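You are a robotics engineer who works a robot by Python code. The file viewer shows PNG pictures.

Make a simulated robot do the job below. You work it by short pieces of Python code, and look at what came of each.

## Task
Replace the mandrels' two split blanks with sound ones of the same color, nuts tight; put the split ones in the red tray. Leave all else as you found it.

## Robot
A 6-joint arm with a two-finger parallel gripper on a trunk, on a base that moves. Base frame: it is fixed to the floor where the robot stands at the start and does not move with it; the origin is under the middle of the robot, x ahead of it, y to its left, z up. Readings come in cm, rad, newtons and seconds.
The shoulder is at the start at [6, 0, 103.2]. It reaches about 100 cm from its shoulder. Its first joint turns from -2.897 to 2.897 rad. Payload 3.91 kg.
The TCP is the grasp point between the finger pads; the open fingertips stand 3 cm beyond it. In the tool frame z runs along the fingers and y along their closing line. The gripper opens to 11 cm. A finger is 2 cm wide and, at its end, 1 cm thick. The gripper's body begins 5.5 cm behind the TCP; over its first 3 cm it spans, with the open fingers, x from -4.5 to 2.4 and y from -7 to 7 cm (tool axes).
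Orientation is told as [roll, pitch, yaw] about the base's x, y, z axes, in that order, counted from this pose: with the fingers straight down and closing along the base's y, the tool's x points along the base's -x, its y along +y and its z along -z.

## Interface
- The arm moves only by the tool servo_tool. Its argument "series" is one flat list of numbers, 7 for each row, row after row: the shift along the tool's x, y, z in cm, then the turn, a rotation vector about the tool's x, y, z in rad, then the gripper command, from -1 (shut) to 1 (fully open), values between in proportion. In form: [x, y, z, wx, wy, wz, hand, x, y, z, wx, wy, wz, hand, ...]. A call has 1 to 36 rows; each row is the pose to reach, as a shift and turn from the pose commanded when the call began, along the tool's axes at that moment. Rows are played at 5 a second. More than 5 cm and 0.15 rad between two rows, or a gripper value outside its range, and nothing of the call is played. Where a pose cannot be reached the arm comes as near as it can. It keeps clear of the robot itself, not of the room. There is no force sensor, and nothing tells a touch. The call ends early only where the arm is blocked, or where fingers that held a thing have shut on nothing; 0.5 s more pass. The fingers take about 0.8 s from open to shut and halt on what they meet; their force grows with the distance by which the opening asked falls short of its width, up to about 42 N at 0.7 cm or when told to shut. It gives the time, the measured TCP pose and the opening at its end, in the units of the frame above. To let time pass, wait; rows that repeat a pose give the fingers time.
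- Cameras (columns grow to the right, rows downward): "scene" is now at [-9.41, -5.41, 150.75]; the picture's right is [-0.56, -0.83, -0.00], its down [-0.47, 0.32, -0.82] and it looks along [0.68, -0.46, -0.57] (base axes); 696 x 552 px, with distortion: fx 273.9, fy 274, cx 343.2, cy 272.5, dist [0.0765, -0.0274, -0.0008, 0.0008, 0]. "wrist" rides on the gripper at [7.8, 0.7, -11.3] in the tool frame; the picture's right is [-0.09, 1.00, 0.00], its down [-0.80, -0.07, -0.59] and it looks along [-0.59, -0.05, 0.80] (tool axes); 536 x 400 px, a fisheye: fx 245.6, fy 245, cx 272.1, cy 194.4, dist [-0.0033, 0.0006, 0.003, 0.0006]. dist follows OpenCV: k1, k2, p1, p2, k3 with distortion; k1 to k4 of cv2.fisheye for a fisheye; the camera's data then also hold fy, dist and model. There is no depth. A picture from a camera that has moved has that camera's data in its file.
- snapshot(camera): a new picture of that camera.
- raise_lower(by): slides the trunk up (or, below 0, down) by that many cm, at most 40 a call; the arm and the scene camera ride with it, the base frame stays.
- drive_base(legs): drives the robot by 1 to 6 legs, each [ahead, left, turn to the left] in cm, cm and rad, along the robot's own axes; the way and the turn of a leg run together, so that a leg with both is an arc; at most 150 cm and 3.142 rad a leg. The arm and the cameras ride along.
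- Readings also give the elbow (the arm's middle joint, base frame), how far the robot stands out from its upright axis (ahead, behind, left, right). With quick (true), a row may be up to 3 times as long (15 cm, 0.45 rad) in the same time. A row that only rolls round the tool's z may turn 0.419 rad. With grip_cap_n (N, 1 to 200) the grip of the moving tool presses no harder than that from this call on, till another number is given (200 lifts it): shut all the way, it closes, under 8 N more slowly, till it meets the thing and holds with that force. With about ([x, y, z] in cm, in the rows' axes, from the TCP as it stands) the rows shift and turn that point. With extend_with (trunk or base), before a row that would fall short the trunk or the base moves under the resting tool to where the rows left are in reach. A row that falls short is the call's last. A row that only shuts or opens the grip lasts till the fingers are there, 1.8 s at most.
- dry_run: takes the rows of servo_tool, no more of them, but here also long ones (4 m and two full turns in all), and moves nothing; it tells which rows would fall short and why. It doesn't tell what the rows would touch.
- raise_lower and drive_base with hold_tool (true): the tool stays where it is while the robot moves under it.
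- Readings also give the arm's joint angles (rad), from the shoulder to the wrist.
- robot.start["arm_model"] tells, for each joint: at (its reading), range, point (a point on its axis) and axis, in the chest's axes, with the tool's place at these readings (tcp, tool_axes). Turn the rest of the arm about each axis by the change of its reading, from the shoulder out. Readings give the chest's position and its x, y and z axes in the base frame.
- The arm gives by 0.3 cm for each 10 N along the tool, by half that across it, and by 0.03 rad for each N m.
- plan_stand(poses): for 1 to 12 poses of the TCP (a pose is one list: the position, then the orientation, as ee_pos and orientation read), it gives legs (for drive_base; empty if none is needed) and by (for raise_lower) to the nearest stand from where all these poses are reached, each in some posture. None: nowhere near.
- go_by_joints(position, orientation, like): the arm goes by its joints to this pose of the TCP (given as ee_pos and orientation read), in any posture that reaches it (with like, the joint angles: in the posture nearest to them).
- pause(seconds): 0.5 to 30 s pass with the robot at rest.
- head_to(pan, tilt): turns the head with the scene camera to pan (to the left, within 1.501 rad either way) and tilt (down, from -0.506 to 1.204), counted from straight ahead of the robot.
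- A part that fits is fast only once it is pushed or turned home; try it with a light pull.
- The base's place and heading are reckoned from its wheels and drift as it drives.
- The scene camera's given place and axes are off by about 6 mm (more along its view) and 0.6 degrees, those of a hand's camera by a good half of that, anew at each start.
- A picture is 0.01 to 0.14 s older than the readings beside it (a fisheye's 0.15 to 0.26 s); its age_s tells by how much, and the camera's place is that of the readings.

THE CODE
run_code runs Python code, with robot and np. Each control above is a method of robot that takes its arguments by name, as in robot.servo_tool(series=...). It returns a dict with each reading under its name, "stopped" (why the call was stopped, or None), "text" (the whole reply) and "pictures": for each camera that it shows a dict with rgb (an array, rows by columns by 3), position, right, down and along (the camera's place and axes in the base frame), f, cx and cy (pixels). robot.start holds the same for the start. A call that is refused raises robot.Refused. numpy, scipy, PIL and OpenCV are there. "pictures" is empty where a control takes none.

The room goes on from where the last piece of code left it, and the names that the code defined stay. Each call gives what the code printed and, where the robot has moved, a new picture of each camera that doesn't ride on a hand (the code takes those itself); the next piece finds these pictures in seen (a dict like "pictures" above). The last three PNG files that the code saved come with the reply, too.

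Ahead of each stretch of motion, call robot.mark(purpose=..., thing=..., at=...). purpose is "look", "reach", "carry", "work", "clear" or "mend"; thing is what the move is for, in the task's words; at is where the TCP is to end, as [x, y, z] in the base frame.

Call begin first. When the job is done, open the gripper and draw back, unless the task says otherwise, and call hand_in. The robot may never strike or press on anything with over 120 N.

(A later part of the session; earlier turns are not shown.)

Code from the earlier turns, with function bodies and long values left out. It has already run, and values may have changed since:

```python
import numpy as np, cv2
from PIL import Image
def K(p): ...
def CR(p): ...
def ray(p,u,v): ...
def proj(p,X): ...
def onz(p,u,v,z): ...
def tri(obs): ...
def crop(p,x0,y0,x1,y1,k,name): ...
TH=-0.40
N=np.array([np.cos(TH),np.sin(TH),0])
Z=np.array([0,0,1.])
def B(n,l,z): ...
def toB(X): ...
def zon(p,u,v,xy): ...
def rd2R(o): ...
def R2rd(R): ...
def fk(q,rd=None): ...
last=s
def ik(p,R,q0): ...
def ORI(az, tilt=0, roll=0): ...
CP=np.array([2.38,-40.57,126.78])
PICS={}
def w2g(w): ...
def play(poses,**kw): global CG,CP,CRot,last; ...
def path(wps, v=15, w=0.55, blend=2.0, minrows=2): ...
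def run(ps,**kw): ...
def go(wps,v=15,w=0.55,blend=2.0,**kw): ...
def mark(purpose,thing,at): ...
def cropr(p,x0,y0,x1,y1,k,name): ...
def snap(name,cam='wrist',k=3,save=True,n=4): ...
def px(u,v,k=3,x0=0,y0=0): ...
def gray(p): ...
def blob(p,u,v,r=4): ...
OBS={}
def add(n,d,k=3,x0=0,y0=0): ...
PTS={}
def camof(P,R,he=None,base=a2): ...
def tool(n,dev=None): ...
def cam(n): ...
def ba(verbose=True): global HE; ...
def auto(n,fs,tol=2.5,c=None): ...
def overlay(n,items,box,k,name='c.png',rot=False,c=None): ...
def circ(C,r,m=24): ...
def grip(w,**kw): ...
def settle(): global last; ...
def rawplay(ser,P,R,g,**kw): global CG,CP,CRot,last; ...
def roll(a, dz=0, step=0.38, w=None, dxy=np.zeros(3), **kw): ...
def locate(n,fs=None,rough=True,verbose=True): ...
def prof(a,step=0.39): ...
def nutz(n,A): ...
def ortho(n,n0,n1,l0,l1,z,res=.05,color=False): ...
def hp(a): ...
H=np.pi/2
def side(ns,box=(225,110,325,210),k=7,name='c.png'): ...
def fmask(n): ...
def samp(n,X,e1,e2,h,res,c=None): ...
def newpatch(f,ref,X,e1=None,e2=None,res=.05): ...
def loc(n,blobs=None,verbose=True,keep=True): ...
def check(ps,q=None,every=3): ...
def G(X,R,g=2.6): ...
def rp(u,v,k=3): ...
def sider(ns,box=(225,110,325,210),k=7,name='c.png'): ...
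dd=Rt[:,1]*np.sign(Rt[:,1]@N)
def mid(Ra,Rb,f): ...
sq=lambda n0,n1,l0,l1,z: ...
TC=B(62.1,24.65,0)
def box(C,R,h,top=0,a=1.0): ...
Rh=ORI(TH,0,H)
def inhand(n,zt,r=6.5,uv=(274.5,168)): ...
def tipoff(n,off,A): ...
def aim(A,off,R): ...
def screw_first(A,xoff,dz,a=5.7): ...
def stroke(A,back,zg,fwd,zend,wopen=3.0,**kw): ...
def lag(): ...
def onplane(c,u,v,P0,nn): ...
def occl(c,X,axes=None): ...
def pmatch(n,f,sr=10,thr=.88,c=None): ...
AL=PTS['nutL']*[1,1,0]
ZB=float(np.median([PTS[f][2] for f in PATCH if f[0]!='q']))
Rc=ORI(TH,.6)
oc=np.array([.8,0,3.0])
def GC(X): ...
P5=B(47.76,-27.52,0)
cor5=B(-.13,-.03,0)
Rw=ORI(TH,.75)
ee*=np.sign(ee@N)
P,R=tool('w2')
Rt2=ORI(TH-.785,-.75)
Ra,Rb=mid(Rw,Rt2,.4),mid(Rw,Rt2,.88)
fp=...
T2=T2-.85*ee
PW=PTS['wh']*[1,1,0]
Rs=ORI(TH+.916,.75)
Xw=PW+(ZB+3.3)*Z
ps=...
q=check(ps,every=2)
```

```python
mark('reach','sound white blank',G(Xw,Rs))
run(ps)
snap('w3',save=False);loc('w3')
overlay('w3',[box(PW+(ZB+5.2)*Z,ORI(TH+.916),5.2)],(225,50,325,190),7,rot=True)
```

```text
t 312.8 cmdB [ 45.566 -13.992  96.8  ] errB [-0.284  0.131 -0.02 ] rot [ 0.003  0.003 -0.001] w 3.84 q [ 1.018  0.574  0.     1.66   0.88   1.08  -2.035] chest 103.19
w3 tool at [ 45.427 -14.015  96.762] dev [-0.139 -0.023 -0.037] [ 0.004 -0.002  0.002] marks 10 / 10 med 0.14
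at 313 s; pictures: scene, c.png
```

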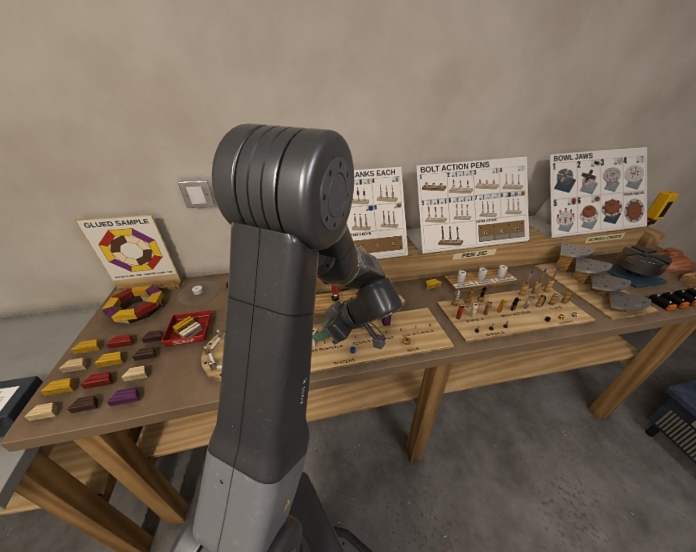

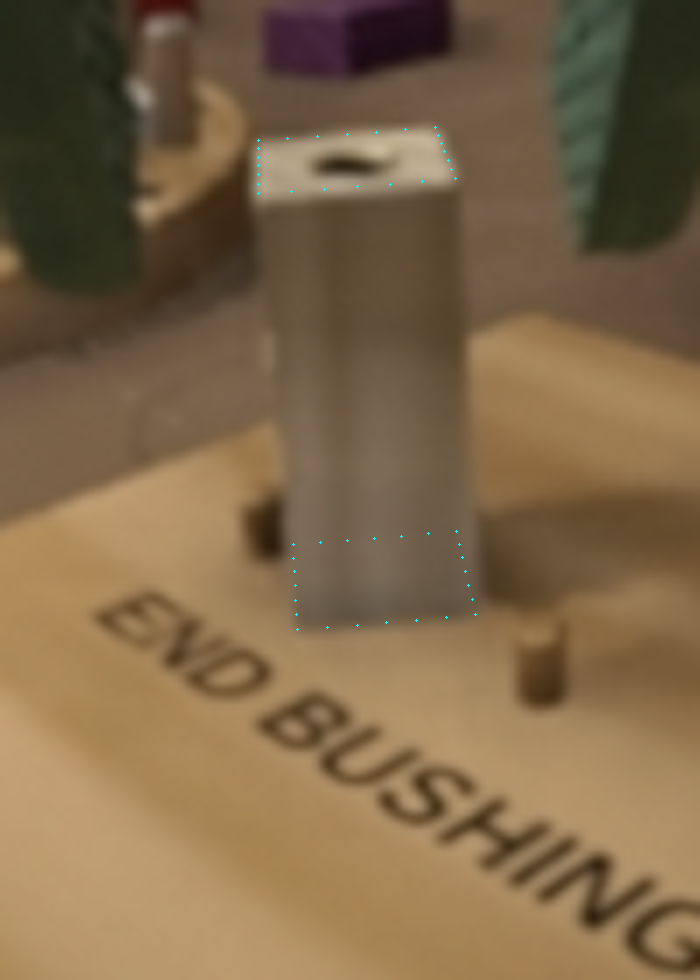

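```python
go([(G(Xw,Rs)+B(.09,0,0),None,3.3)],v=5)
grip(0,grip_cap_n=25)
snap('w4',save=False);loc('w4');P,R=tool('w4')
offw=R.T@(PW+ZB*Z-P);upw=R.T@Z;print(offw,upw,Rw.T@Z);offw[1]=0;upw[1]=0
def GW(X): return X-Rw@offw
mark('carry','sound white blank',GW(AL+94.05*Z))
ps=path([(CP+4*Z,None,None,8),(B(54,-11,106)-ORI(TH+.3,.75)@offw,ORI(TH+.3,.75),None),(GW(AL+B(-2,0,110.2)),Rw,None,14),(GW(AL+109.8*Z),Rw,None,7),(GW(AL+108.85*Z),Rw,None,3)],v=18,w=.65,blend=1.1)
check(ps,every=4);run(ps)
settle();snap('w5',save=False);loc('w5');P,R=tool('w5');print(toB(P+R@offw-AL),toB(R@upw))
Rb_=R@Rw.T@ORI(TH)
overlay('w5',[box(P+R@(offw+5.2*upw),Rb_,5.2),circ(AL+108.35*Z,.25,12),circ(AL+106*Z,.31,12)],(225,70,325,210),7,rot=True)
```

```text
t 314.5 cmdB [ 47.151 -12.045  94.166] errB [-0.071  0.02   0.074] rot [ 0.002  0.001 -0.002] w 3.26 q [ 0.96   0.63   0.     1.667  0.932  1.007 -2.065] chest 103.19
t 315.3 cmdB [ 47.151 -12.045  94.166] errB [-0.092  0.043  0.084] rot [ 0.005  0.003 -0.001] w 2.06 q [ 0.96   0.63   0.     1.667  0.932  1.011 -2.061] chest 103.19
w4 tool at [ 47.174 -11.97   94.182] dev [0.023 0.075 0.016] [-0.     0.    -0.002] marks 5 / 5 med 0.18
[2.354 0.047 4.939] [-0.682  0.    -0.732] [-0.682  0.    -0.732]
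0 tip [ 48.4 -10.4  92.4] cam [ 38.5 -22.4  97.4] [ 0.96  0.63  1.67  0.93  1.01 -2.06] 0.0
4 tip [ 50.1 -10.5  99.6] cam [ 38.3 -20.6 104.6] [ 0.93  0.46  1.66  0.89  0.99 -1.77] 0.0
8 tip [ 55.3 -10.9 109.5] cam [ 40.2 -14.4 114.6] [ 0.73  0.26  1.62  0.63  0.71 -0.97] 0.0
12 tip [ 63.4 -11.2 112.9] cam [ 47.9 -10.6 118. ] [ 0.57  0.35  1.47  0.21  0.58 -0.3 ] 0.0
15 tip [ 63.9 -11.2 111.9] cam [ 48.4 -10.6 117. ] [ 0.57  0.37  1.48  0.22  0.56 -0.31] 0.0
rows 16 max joint step 0.24
t 318.7 cmdB [ 61.836 -11.225 114.069] errB [ 0.063 -0.029  0.091] rot [ 0.002 -0.002  0.001] w 2.06 q [ 0.565  0.368  0.     1.477  0.218  0.562 -0.305] chest 103.19
w5 tool at [ 61.844 -11.216 114.209] dev [0.009 0.009 0.141] [ 0.004 -0.001  0.001] marks 22 / 22 med 0.1
[  0.015   0.029 108.993] [-0.001 -0.004  1.   ]
at 319 s; pictures: scene, c.png
```

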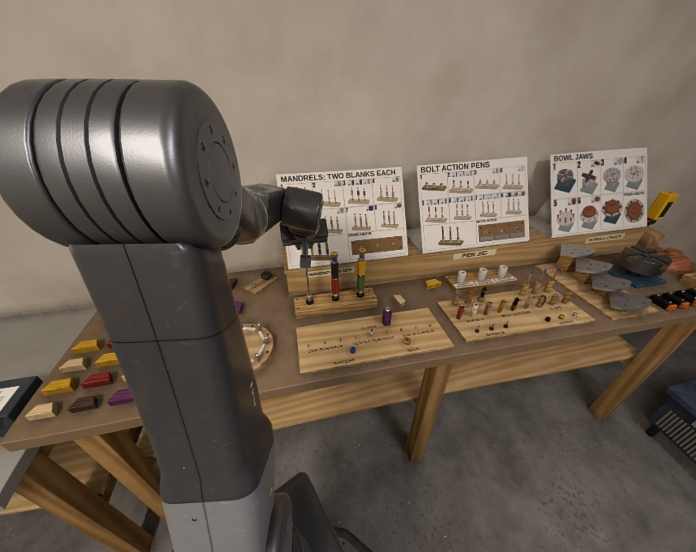

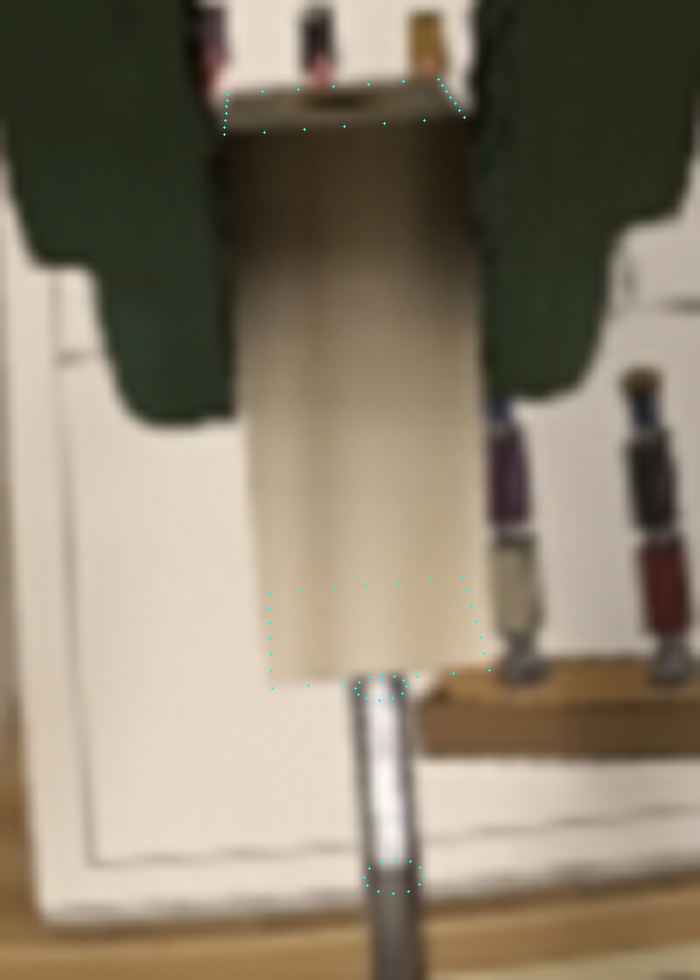

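```python
o=B(-.02,-.02,0)
go([(GW(AL+107.5*Z)+o,None,None)],v=3)
snap('w6',save=False);loc('w6');P,R=tool('w6');d=toB(P+R@offw-AL);print(d)
chg=np.abs(cv2.phaseCorrelate(gray(PICS['w5'])[105:125,252:288].astype(float),gray(PICS['w6'])[105:125,252:288].astype(float))[0]);print(chg)
if d[2]<107.85:
    go([(GW(AL+95.2*Z)+o,None,None)],v=8)
    snap('w7',save=False);loc('w7');P,R=tool('w7');print(toB(P+R@offw-AL))
    sider(['w5','w6','w7'],(230,50,320,210),5)
else: sider(['w5','w6'],(230,70,320,210),6)
```

```text
t 320.6 cmdB [ 61.816 -11.245 112.719] errB [-0.062 -0.103  0.071] rot [ 0.002 -0.002  0.001] w 2.06 q [ 0.567  0.384  0.     1.494  0.232  0.531 -0.325] chest 103.19
w6 tool at [ 61.845 -11.218 112.953] dev [0.029 0.027 0.234] [ 0.003 -0.003  0.   ] marks 14 / 14 med 0.16
[  0.022   0.021 107.739]
[0.484 0.107]
t 323.0 cmdB [ 61.816 -11.245 100.419] errB [-0.052  0.13   0.021] rot [ 0.002 -0.     0.001] w 2.06 q [ 0.579  0.559  0.     1.606  0.496  0.265 -0.613] chest 103.12
w7 tool at [ 62.018 -11.245 100.446] dev [ 0.202 -0.     0.027] [ 0.015 -0.003 -0.002] marks 3 / 3 med 0.19
[ 0.197  0.056 95.232]
at 323 s; pictures: scene, c.png
```

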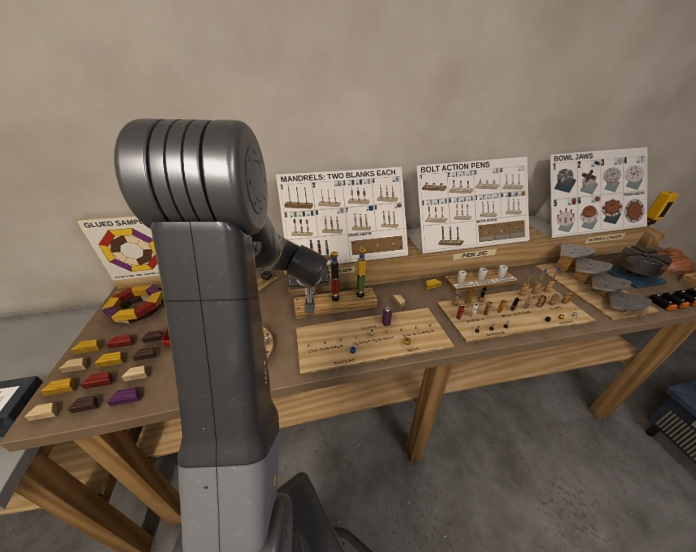

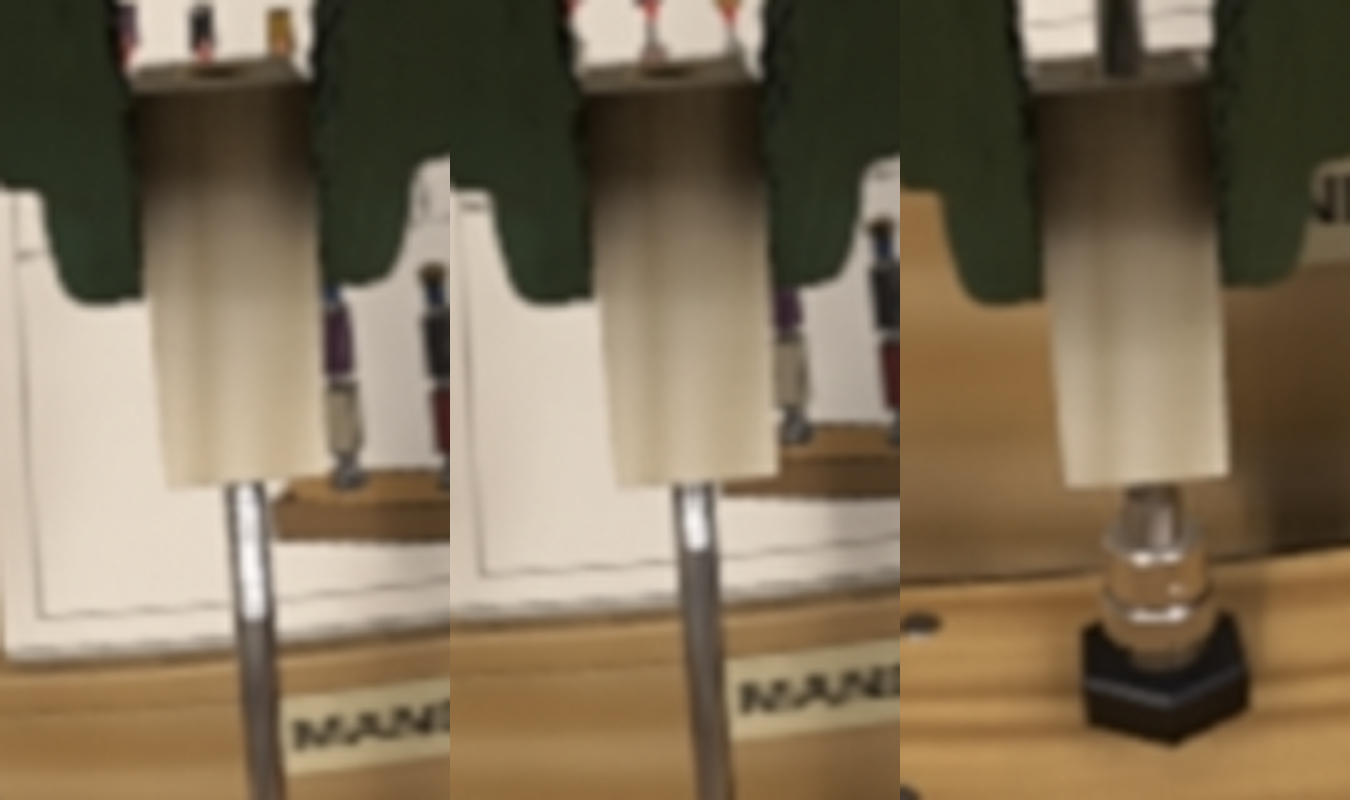

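```python
for k in [k for k in OBS if k[0] in('w7','w1')]: del OBS[k]
go([(GW(AL+93.95*Z)+B(-.04,-.01,0),None,None)],v=2)
snap('w8',save=False)
sider(['w1','w8'],(215,40,335,220),5)
```

```text
t 324.3 cmdB [ 61.796 -11.235  99.169] errB [-0.025  0.155  0.261] rot [ 0.002 -0.003  0.001] w 2.06 q [ 0.583  0.578  0.     1.607  0.546  0.248 -0.667] chest 103.12
at 324 s; pictures: scene, c.png
```

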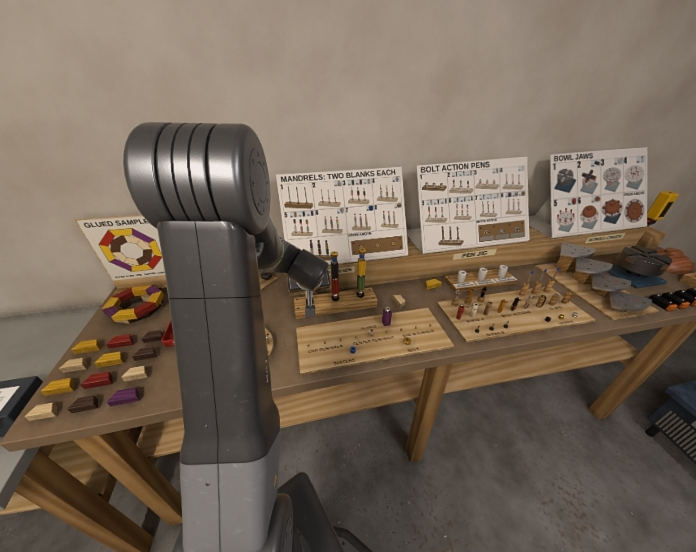

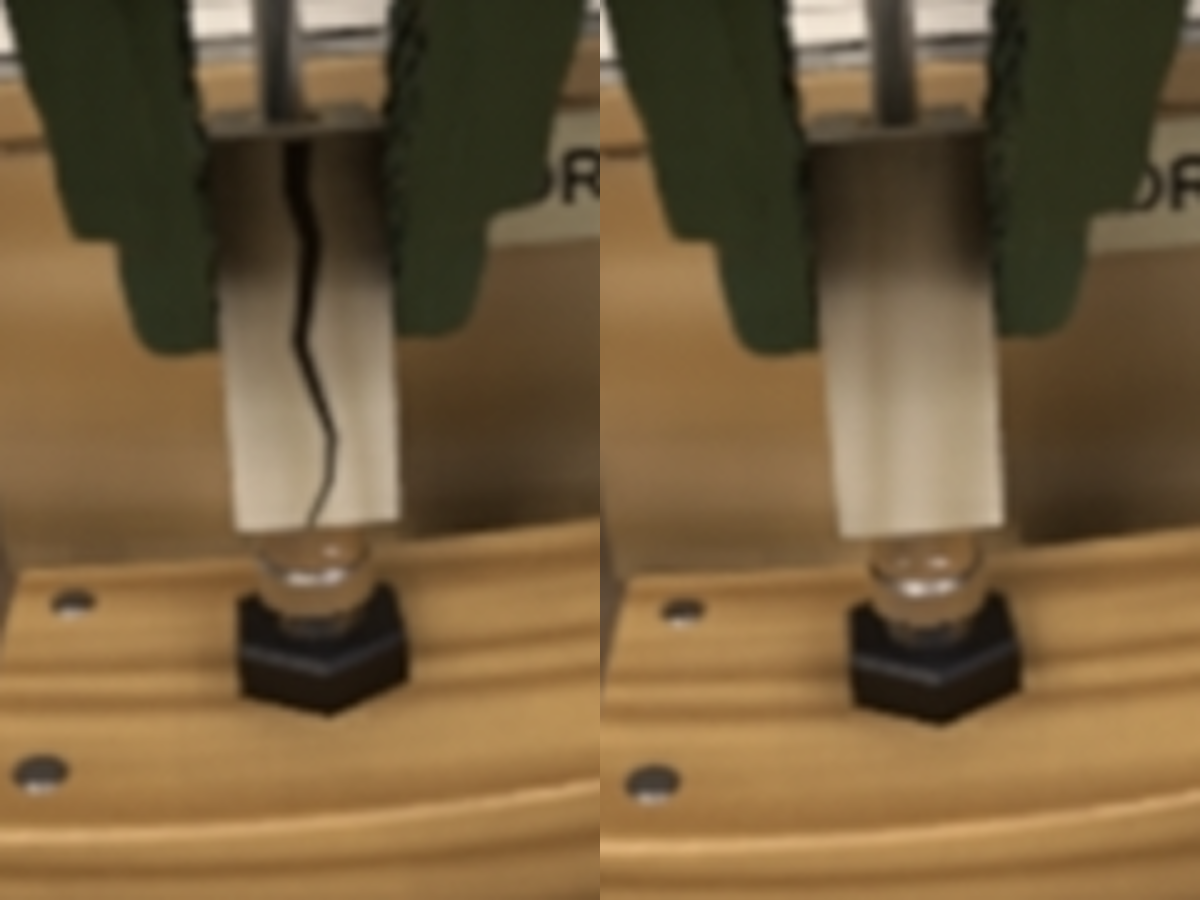

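```python
mark('clear','sound white blank',CP+B(-4,0,1.2))
grip(3.3,grip_cap_n=200)
mark('reach','centre bushing of the left mandrel',GC(P5+89.78*Z))
go([(G(AL+B(-4,0,98.5),Rw),Rw,None,9),(G(B(52,-19,99),ORI(TH,.68)),ORI(TH,.68),2.7),(GC(P5+B(-1.2,.3,94.5)),Rc,None),(GC(P5+B(-.3,0,91.3))+cor5,None,None,9),(GC(P5+89.74*Z)+cor5,None,None,3.5)],v=16,blend=1.1)
grip(0,grip_cap_n=30)
snap('c8',save=False);loc('c8');P,R=tool('c8');print('corner',toB(P+R@oc-P5))
sider(['c6','c7','c8'],(245,115,305,185),8)
```

```text
t 325.1 cmdB [ 61.796 -11.235  99.169] errB [-0.029  0.012  0.061] rot [ 0.005 -0.     0.003] w 3.21 q [ 0.585  0.579  0.     1.607  0.55   0.25  -0.67 ] chest 103.12
t 328.5 cmdB [ 46.596 -27.55   92.668] errB [-0.071  0.014  0.132] rot [ 0.  0. -0.] w 2.66 q [ 1.087  0.625  0.     1.674  0.834  0.504 -1.365] chest 103.14
t 330.3 cmdB [ 46.596 -27.55   92.668] errB [-0.147  0.015 -0.078] rot [0.003 0.002 0.   ] w 1.31 q [ 1.086  0.627  0.     1.672  0.831  0.506 -1.358] chest 103.14
c8 tool at [ 46.532 -27.512  92.692] dev [-0.064  0.038  0.024] [ 0.    -0.002  0.   ] marks 19 / 20 med 0.29
corner [-0.188  0.008 89.767]
at 330 s; pictures: scene, c.png
```

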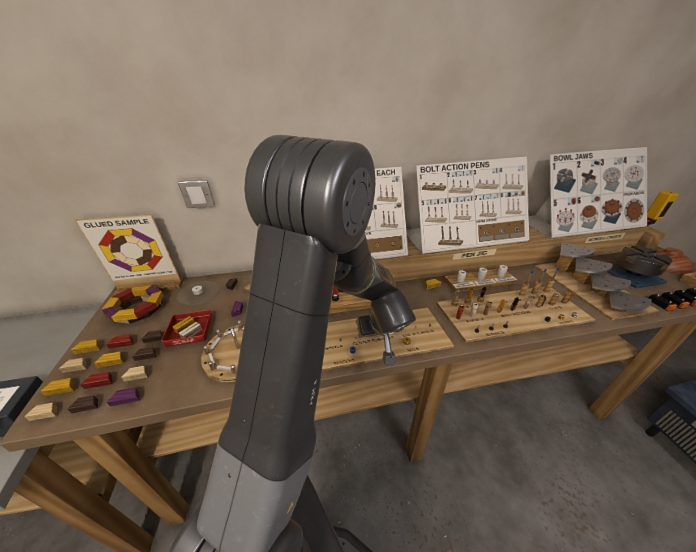

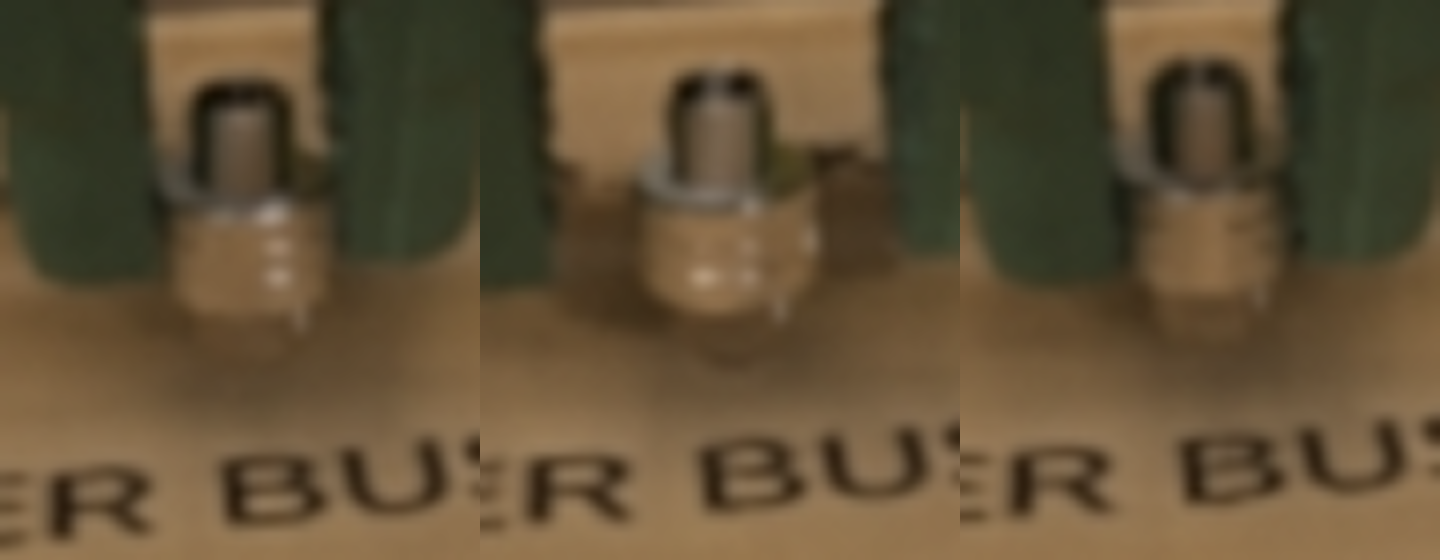

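```python
snap('c9',save=False);loc('c9');P,R=tool('c9');print('corner',toB(P+R@oc-P5))
ims=[]
for n in ['c6','c7','c9']:
    X=P5+ZB*Z
    overlay(n,[circ(X,.4),circ(X+.58*Z,.68),circ(X+1.46*Z,.68),circ(X+2.04*Z,.4)],(255,125,295,180),12,rot=True,name='tmp.png');ims.append(np.array(Image.open('tmp.png')))
Image.fromarray(np.hstack(ims)).save('tmp.png')
```

```text
c9 tool at [ 46.532 -27.512  92.692] dev [-0.064  0.038  0.024] [-0.    -0.002  0.   ] marks 19 / 20 med 0.29
corner [-0.188  0.008 89.767]
at 330 s; pictures: tmp.png
```

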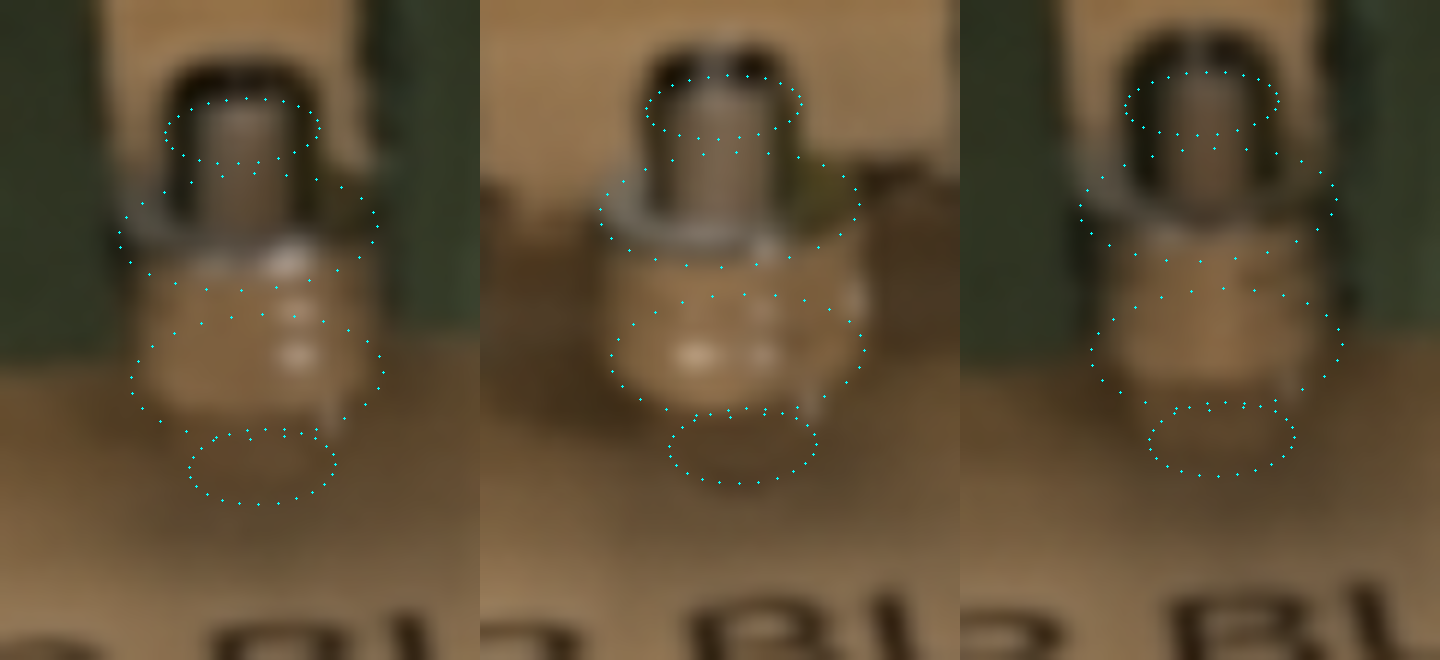

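```python
offc=oc+Rc.T@B(.19,0,-.69)
def GB(X): return X-Rc@offc
mark('carry','centre bushing of the left mandrel',GB(AL+98.7*Z))
go([(CP+4*Z,None,None,7),(GB(B(54,-20,106)),None,None),(GB(AL+B(-1.5,-1.3,110.2)),None,None,15),(GB(AL+109.7*Z),None,None,7),(GB(AL+108.7*Z),None,None,2.5)],v=18,blend=1.1)
settle();snap('c10',save=False);loc('c10');print(toB(tipoff('c10',offc,AL)))
P,R=tool('c10');X=P+R@offc
overlay('c10',[circ(X,.4),circ(X+.6*Z,.68),circ(X+1.5*Z,.68),circ(X+2.1*Z,.4),circ(AL+108.35*Z,.22,12)],(250,100,300,180),12,rot=True)
def widthat(n,rows):
    out=[]
    for v in rows:
        g=gray(PICS[n])[v,262:288];out.append(np.round(g).astype(int))
    return np.array(out)
print(widthat('c4',[168,170]));print(widthat('c10',[170,171,172,173]))
```

```text
t 333.9 cmdB [ 62.256 -11.225 112.318] errB [0.001 0.177 0.042] rot [ 0.002  0.002 -0.001] w 1.31 q [ 0.552  0.428  0.     1.405  0.133  0.719 -0.225] chest 103.21
c10 tool at [ 62.359 -11.151 112.416] dev [0.103 0.074 0.098] [0.002 0.001 0.001] marks 16 / 16 med 0.11
[  0.098   0.083 108.796]
[[ 55  80 141 189 206 188 124  60  39  45  57  71  85  96  98  84  60  41  76 145 202 224 208 159  92  52]
 [ 57  78 134 186 215 200 130  59  38  51  68  83  96 106 108  93  64  41  72 138 198 223 211 166  96  50]]
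[[ 53  80 136 189 215 198 129  60  37  46  57  64  68  69  68  60  44  31  61 128 192 218 206 162  94  51]
 [ 54  80 137 189 219 203 133  63  38  48  63  71  74  75  73  62  44  31  59 126 190 219 210 171 102  53]
 [ 55  78 131 184 215 204 142  73  41  49  68  76  81  82  79  65  45  31  60 126 190 220 215 181 111  56]
 [ 53  65 110 168 210 206 151  85  44  46  60  67  71  75  72  58  42  33  65 131 192 221 220 190 119  59]]
at 334 s; pictures: scene, c.png
```

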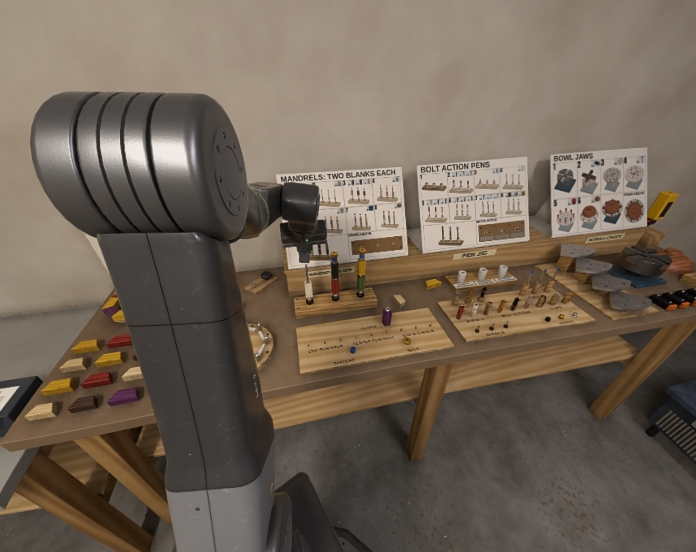

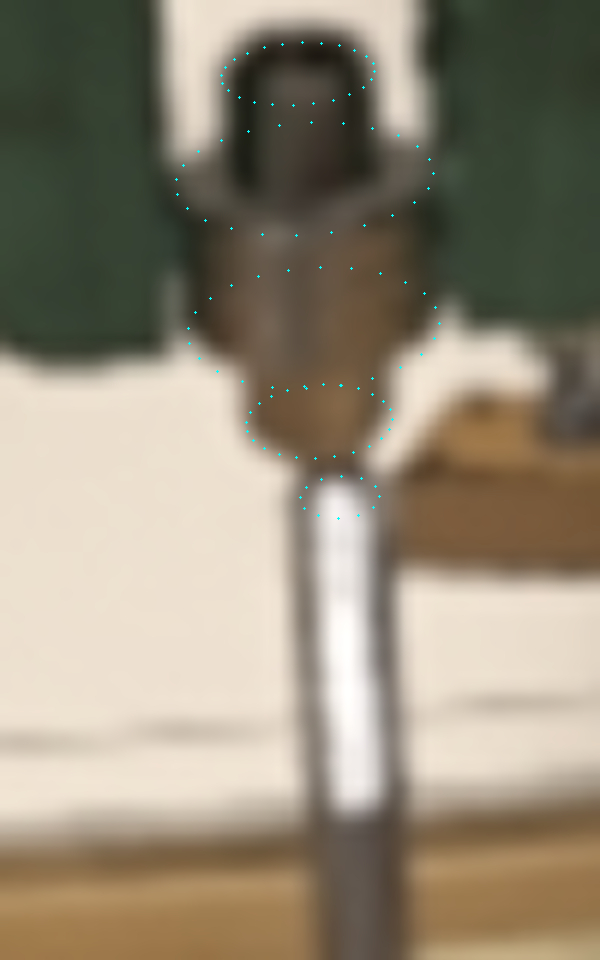

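```python
o=B(-.09,-.09,0)
go([(GB(AL+108.55*Z)+o,None,None,.7),(GB(AL+107.7*Z)+o,None,None)],v=1.5,blend=.05)
snap('c11',save=False);loc('c11');print(toB(tipoff('c11',offc,AL)))
sider(['c4','c10','c11'],(245,105,305,185),8)
```

```text
t 336.0 cmdB [ 62.166 -11.315 111.318] errB [0.11  0.145 0.052] rot [0.003 0.002 0.   ] w 1.31 q [ 0.555  0.438  0.     1.419  0.14   0.696 -0.236] chest 103.21
c11 tool at [ 62.306 -11.259 111.494] dev [0.14  0.056 0.176] [0.003 0.001 0.001] marks 10 / 10 med 0.1
[  0.044  -0.02  107.875]
at 336 s; pictures: scene, c.png
```

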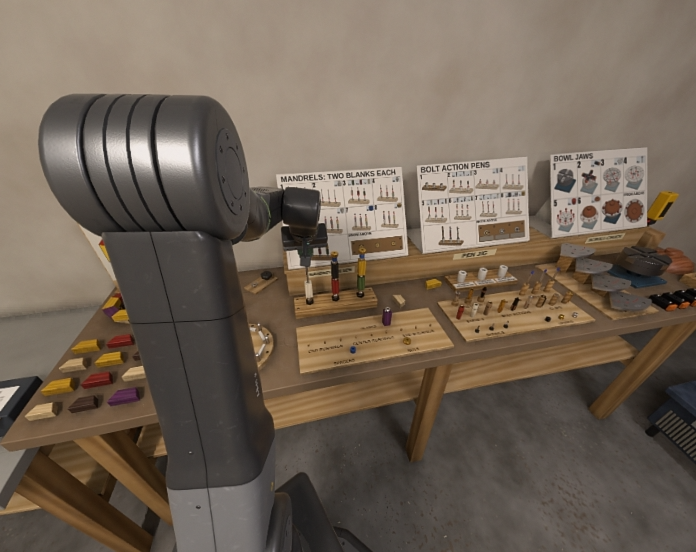

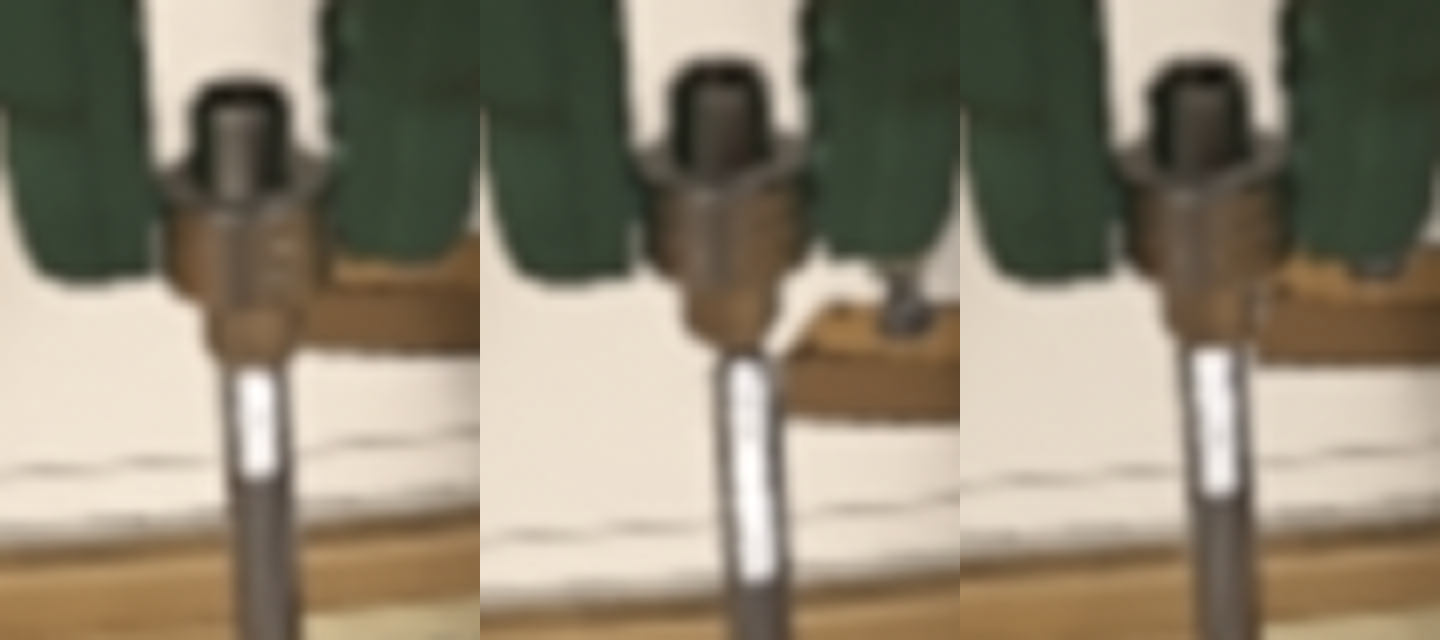

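```python
o=B(-.03,-.05,0)
go([(GB(AL+106.5*Z)+o,None,None,4),(GB(AL+99.8*Z)+o,None,None),(GB(AL+98.66*Z)+o,None,None,2)],v=7,blend=.4)
snap('c12',save=False);loc('c12');print(toB(tipoff('c12',offc,AL)))
mark('clear','centre bushing of the left mandrel',CP+B(-4,0,2))
grip(2.7,grip_cap_n=200)
snap('c13',save=False);loc('c13')
sider(['c2','c12','c13'],(240,80,310,190),7)
```

```text
t 338.7 cmdB [ 62.226 -11.275 102.278] errB [0.024 0.115 0.052] rot [0.003 0.002 0.   ] w 1.31 q [ 0.555  0.552  0.     1.531  0.195  0.475 -0.302] chest 103.21
c12 too few marks ['scrBL', 'scrFL']
[ 0.1   -0.023 98.789]
t 339.8 cmdB [ 62.226 -11.275 102.278] errB [-0.084  0.113  0.132] rot [0.003 0.003 0.   ] w 2.72 q [ 0.555  0.55   0.     1.531  0.195  0.476 -0.3  ] chest 103.21
c13 tool at [ 62.308 -11.191 102.341] dev [0.082 0.084 0.063] [ 0.003 -0.002 -0.002] marks 3 / 3 med 0.07
at 340 s; pictures: scene, c.png
```

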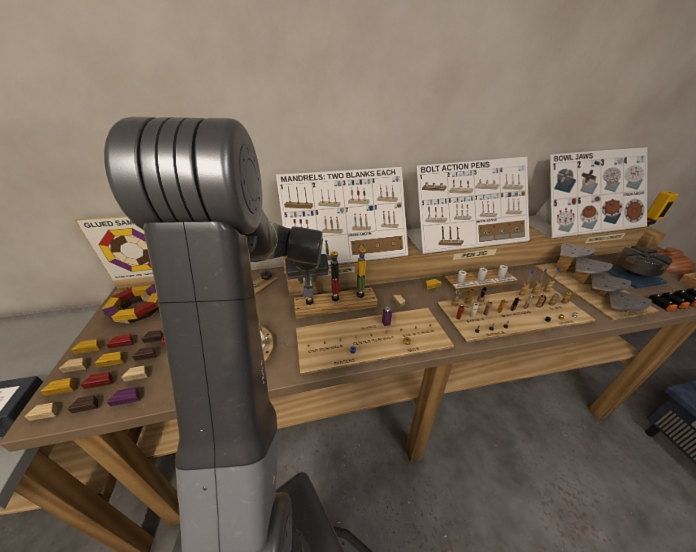

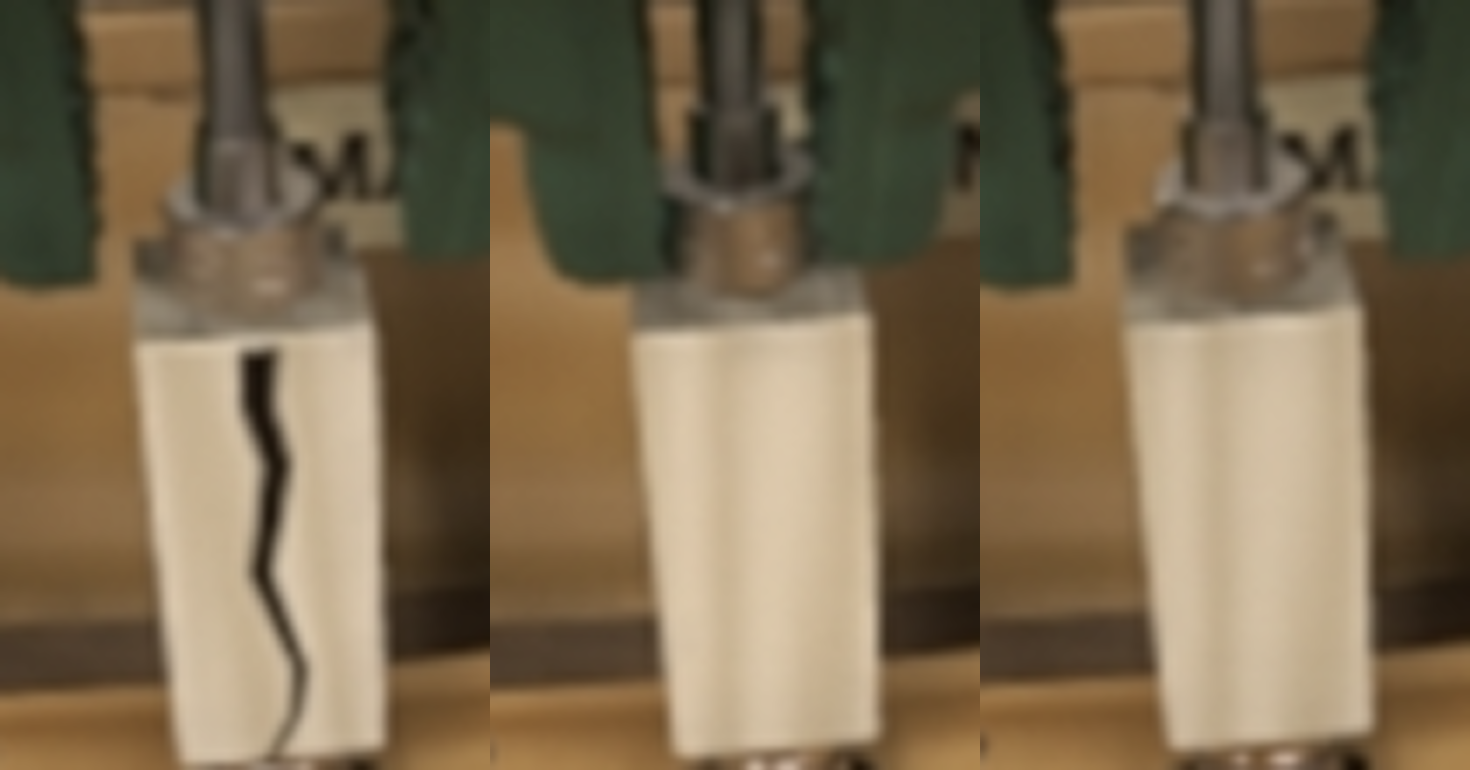

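```python
XP=onz(cam('p4'),*blob(PICS['p4'],275,195.5,9),ZB+6.08);print(toB(XP))
A=XP*[1,1,0]
mark('reach','purple blank',A+94.7*Z)
ps=path([(CP+B(-3.5,0,1.8),None,None,9),(GC(B(54,-19,103)),mid(Rc,Rh,.35),3.5),(A+B(0,1,102.5),Rh,None),(A+99.5*Z,None,None,11),(A+94.68*Z,None,None,7)],v=16,w=.7,blend=1.1)
run(ps)
grip(0,grip_cap_n=25)
snap('p5',save=False);loc('p5');P,R=tool('p5');zt=P[2]-ZB-6.08;ih=inhand('p5',zt,9,(275,195.5));print(ih)
P,R=tool('p1');print('before',inhand('p2',P[2]-106.25,9,(275,195.5)),R.T@(AL+106.25*Z-P))
offp=np.array([ih[0],ih[1],zt+6.08]);A=aim(AL,offp,Rh)+B(-.04,.04,0)
mark('carry','purple blank',AL+105.9*Z)
go([(CP+4.5*Z,None,None,10),(B(54.5,-22,112.5),None,None),(A+B(-1.5,-1.5,116),None,None,15),(A+115.5*Z,None,None,7),(A+114.6*Z,None,None,3)],v=18,blend=1.1)
snap('p6',save=False);loc('p6');print(toB(tipoff('p6',offp,AL)),inhand('p6',zt,9,(275,195.5)))
P,R=tool('p6')
overlay('p6',[box(P+R@[ih[0],ih[1],0],R,5.2,zt+.88),circ(AL+100.15*Z,.7)],(215,80,335,220),6)
```

```text
[ 51.496 -33.376  95.043]
t 344.3 cmdB [ 51.496 -33.376  94.68 ] errB [0.019 0.176 0.14 ] rot [-0.001 -0.001 -0.003] w 3.38 q [ 0.946  0.817  0.     1.232  0.     1.091 -2.114] chest 103.18
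t 345.8 cmdB [ 51.496 -33.376  94.68 ] errB [0.027 0.158 0.18 ] rot [ 0.001  0.002 -0.002] w 2.01 q [ 0.946  0.817  0.     1.227  0.     1.1   -2.115] chest 103.18
p5 tool at [ 51.58  -33.401  94.659] dev [ 0.084 -0.025 -0.021] [ 0.003  0.003 -0.002] marks 10 / 10 med 0.14
[ 0.016  0.05  -0.384]
before [-0.204  0.079 -0.28 ] [-0.189  0.067 -0.281]
t 350.3 cmdB [ 63.49  -11.169 114.6  ] errB [-0.103 -0.009  0.06 ] rot [ 0.001  0.002 -0.002] w 2.01 q [ 0.52   0.674  0.     0.887  0.002  1.585 -1.689] chest 103.2
p6 tool at [ 63.471 -11.281 114.738] dev [-0.019 -0.112  0.138] [ 0.002  0.003 -0.003] marks 29 / 29 med 0.09
[ -0.076  -0.058 109.042] [ 0.018  0.06  -0.384]
at 350 s; pictures: scene, c.png
```

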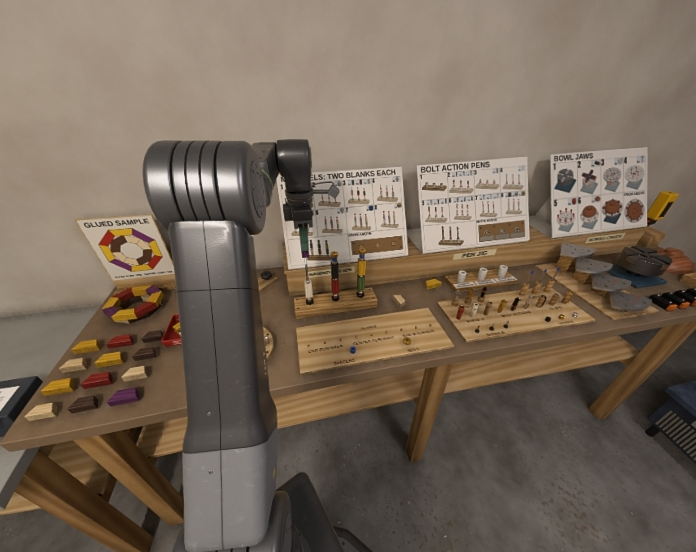

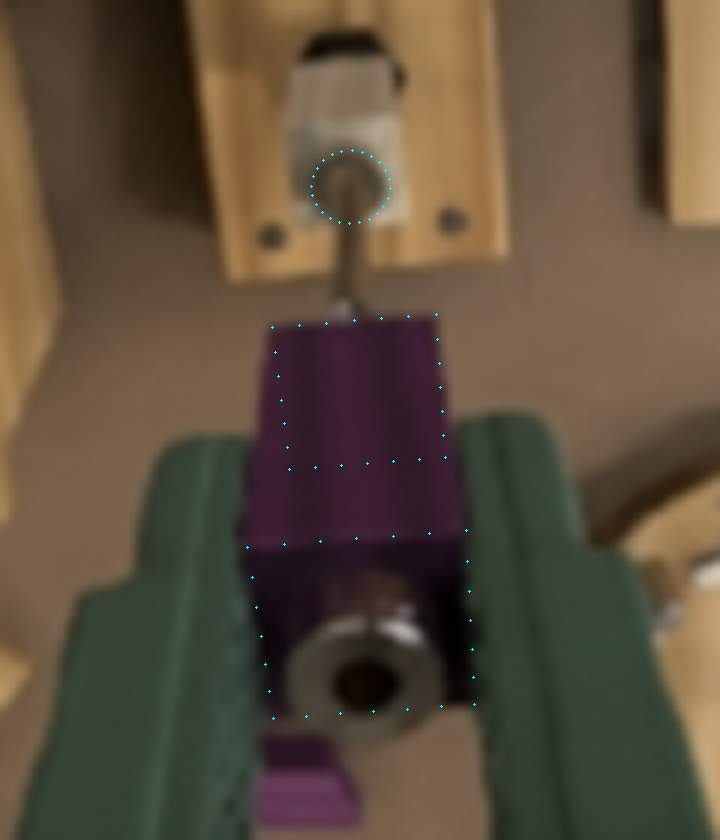

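```python
A=A+B(.07,.05,0)
go([(A+113.6*Z,None,None,2.2),(A+110.3*Z,None,None),(A+109.7*Z,None,None,2)],v=6,blend=.2)
offb=np.array([.018,.055,zt+1.48])
snap('p7',save=False);loc('p7');print(toB(tipoff('p7',offb,AL)),inhand('p7',zt,9,(275,195.5)))
side(['p6','p7'],(235,120,315,215),7)
```

```text
t 352.2 cmdB [ 63.56  -11.119 109.7  ] errB [-0.049  0.058  0.25 ] rot [ 0.001  0.002 -0.002] w 2.01 q [ 0.517  0.698  0.     0.983  0.002  1.464 -1.686] chest 103.2
p7 tool at [ 63.648 -11.191 110.043] dev [ 0.088 -0.072  0.343] [ 0.002  0.003 -0.003] marks 26 / 26 med 0.12
[  0.11    0.019 108.948] [ 0.017  0.055 -0.384]
at 352 s; pictures: scene, c.png
```

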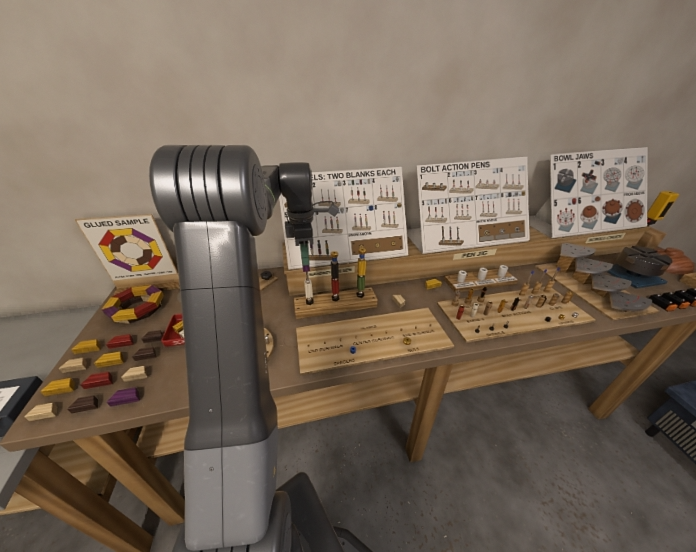

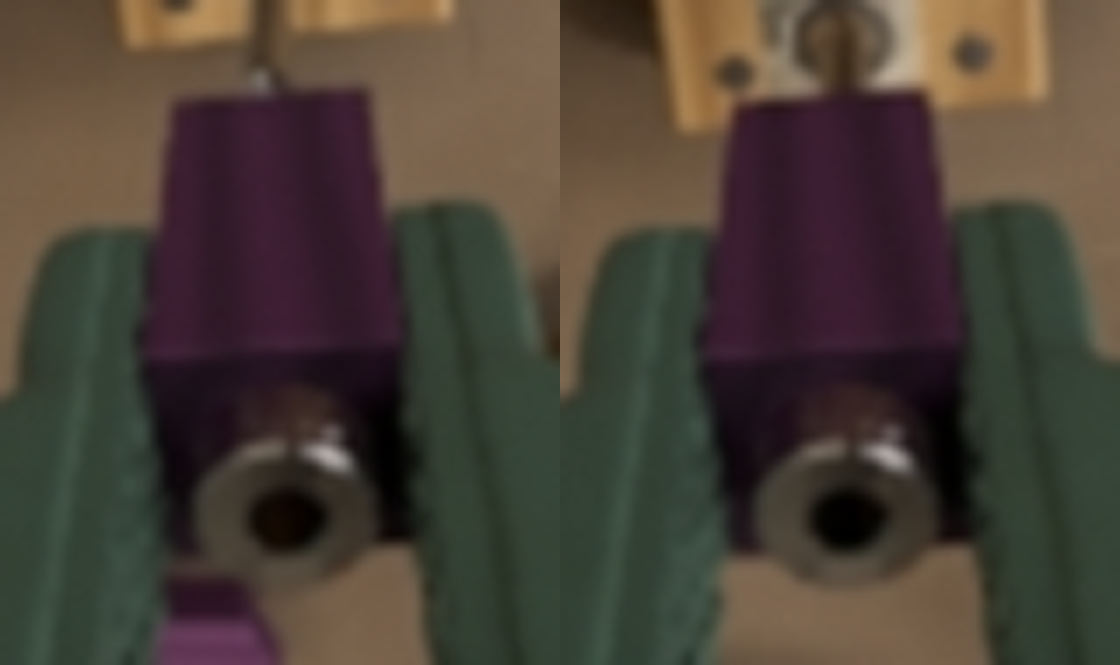

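```python
A=A+B(-.11,-.02,0)
go([(A+109.55*Z,None,None,.7),(A+108.9*Z,None,None)],v=1.2,blend=.05)
snap('p8',save=False);loc('p8');print(toB(tipoff('p8',offb,AL)),inhand('p8',zt,9,(275,195.5)))
side(['p7','p8'],(235,150,315,215),7)
```

```text
t 353.9 cmdB [ 63.45  -11.139 108.9  ] errB [0.007 0.077 0.03 ] rot [ 0.001  0.002 -0.002] w 2.01 q [ 0.518  0.7    0.     1.004  0.002  1.44  -1.688] chest 103.2
p8 tool at [ 63.47  -11.185 108.965] dev [ 0.02  -0.046  0.065] [ 0.003  0.003 -0.003] marks 25 / 25 med 0.09
[ -0.068   0.025 107.869] [ 0.064  0.012 -0.384]
at 354 s; pictures: scene, c.png
```

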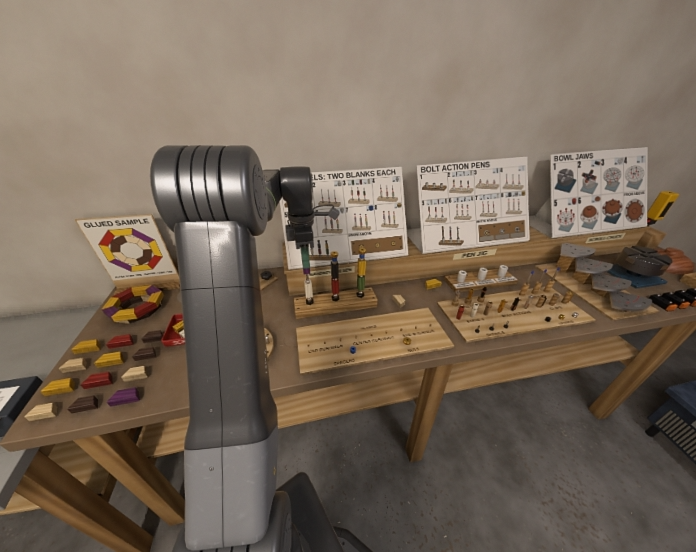

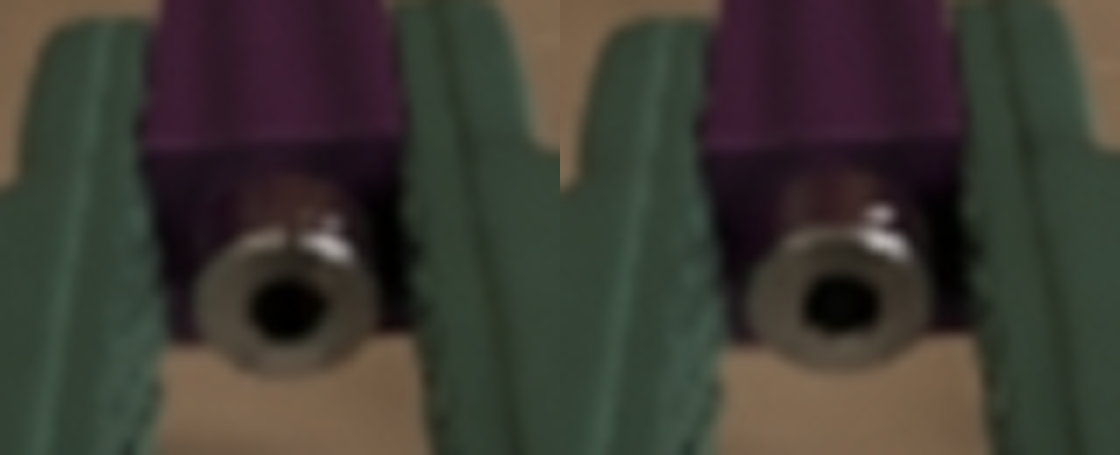

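```python
A=A+B(.04,-.03,0)
go([(A+107.8*Z,None,None,2.5),(A+106.6*Z,None,None),(A+105.75*Z,None,None,2)],v=4,blend=.2)
snap('p9',save=False);loc('p9');print(toB(tipoff('p9',offp,AL)))
side(['p1','p9'],(230,90,320,230),6)
```

```text
t 355.8 cmdB [ 63.49  -11.169 105.75 ] errB [-0.212  0.043  0.18 ] rot [ 0.001 -0.    -0.004] w 2.01 q [ 0.518  0.721  0.     1.056  0.     1.365 -1.686] chest 103.21
p9 tool at [ 63.494 -11.223 105.903] dev [ 0.004 -0.054  0.153] [ 0.003  0.004 -0.003] marks 23 / 23 med 0.09
[ -0.056   0.002 100.207]
at 356 s; pictures: scene, c.png
```

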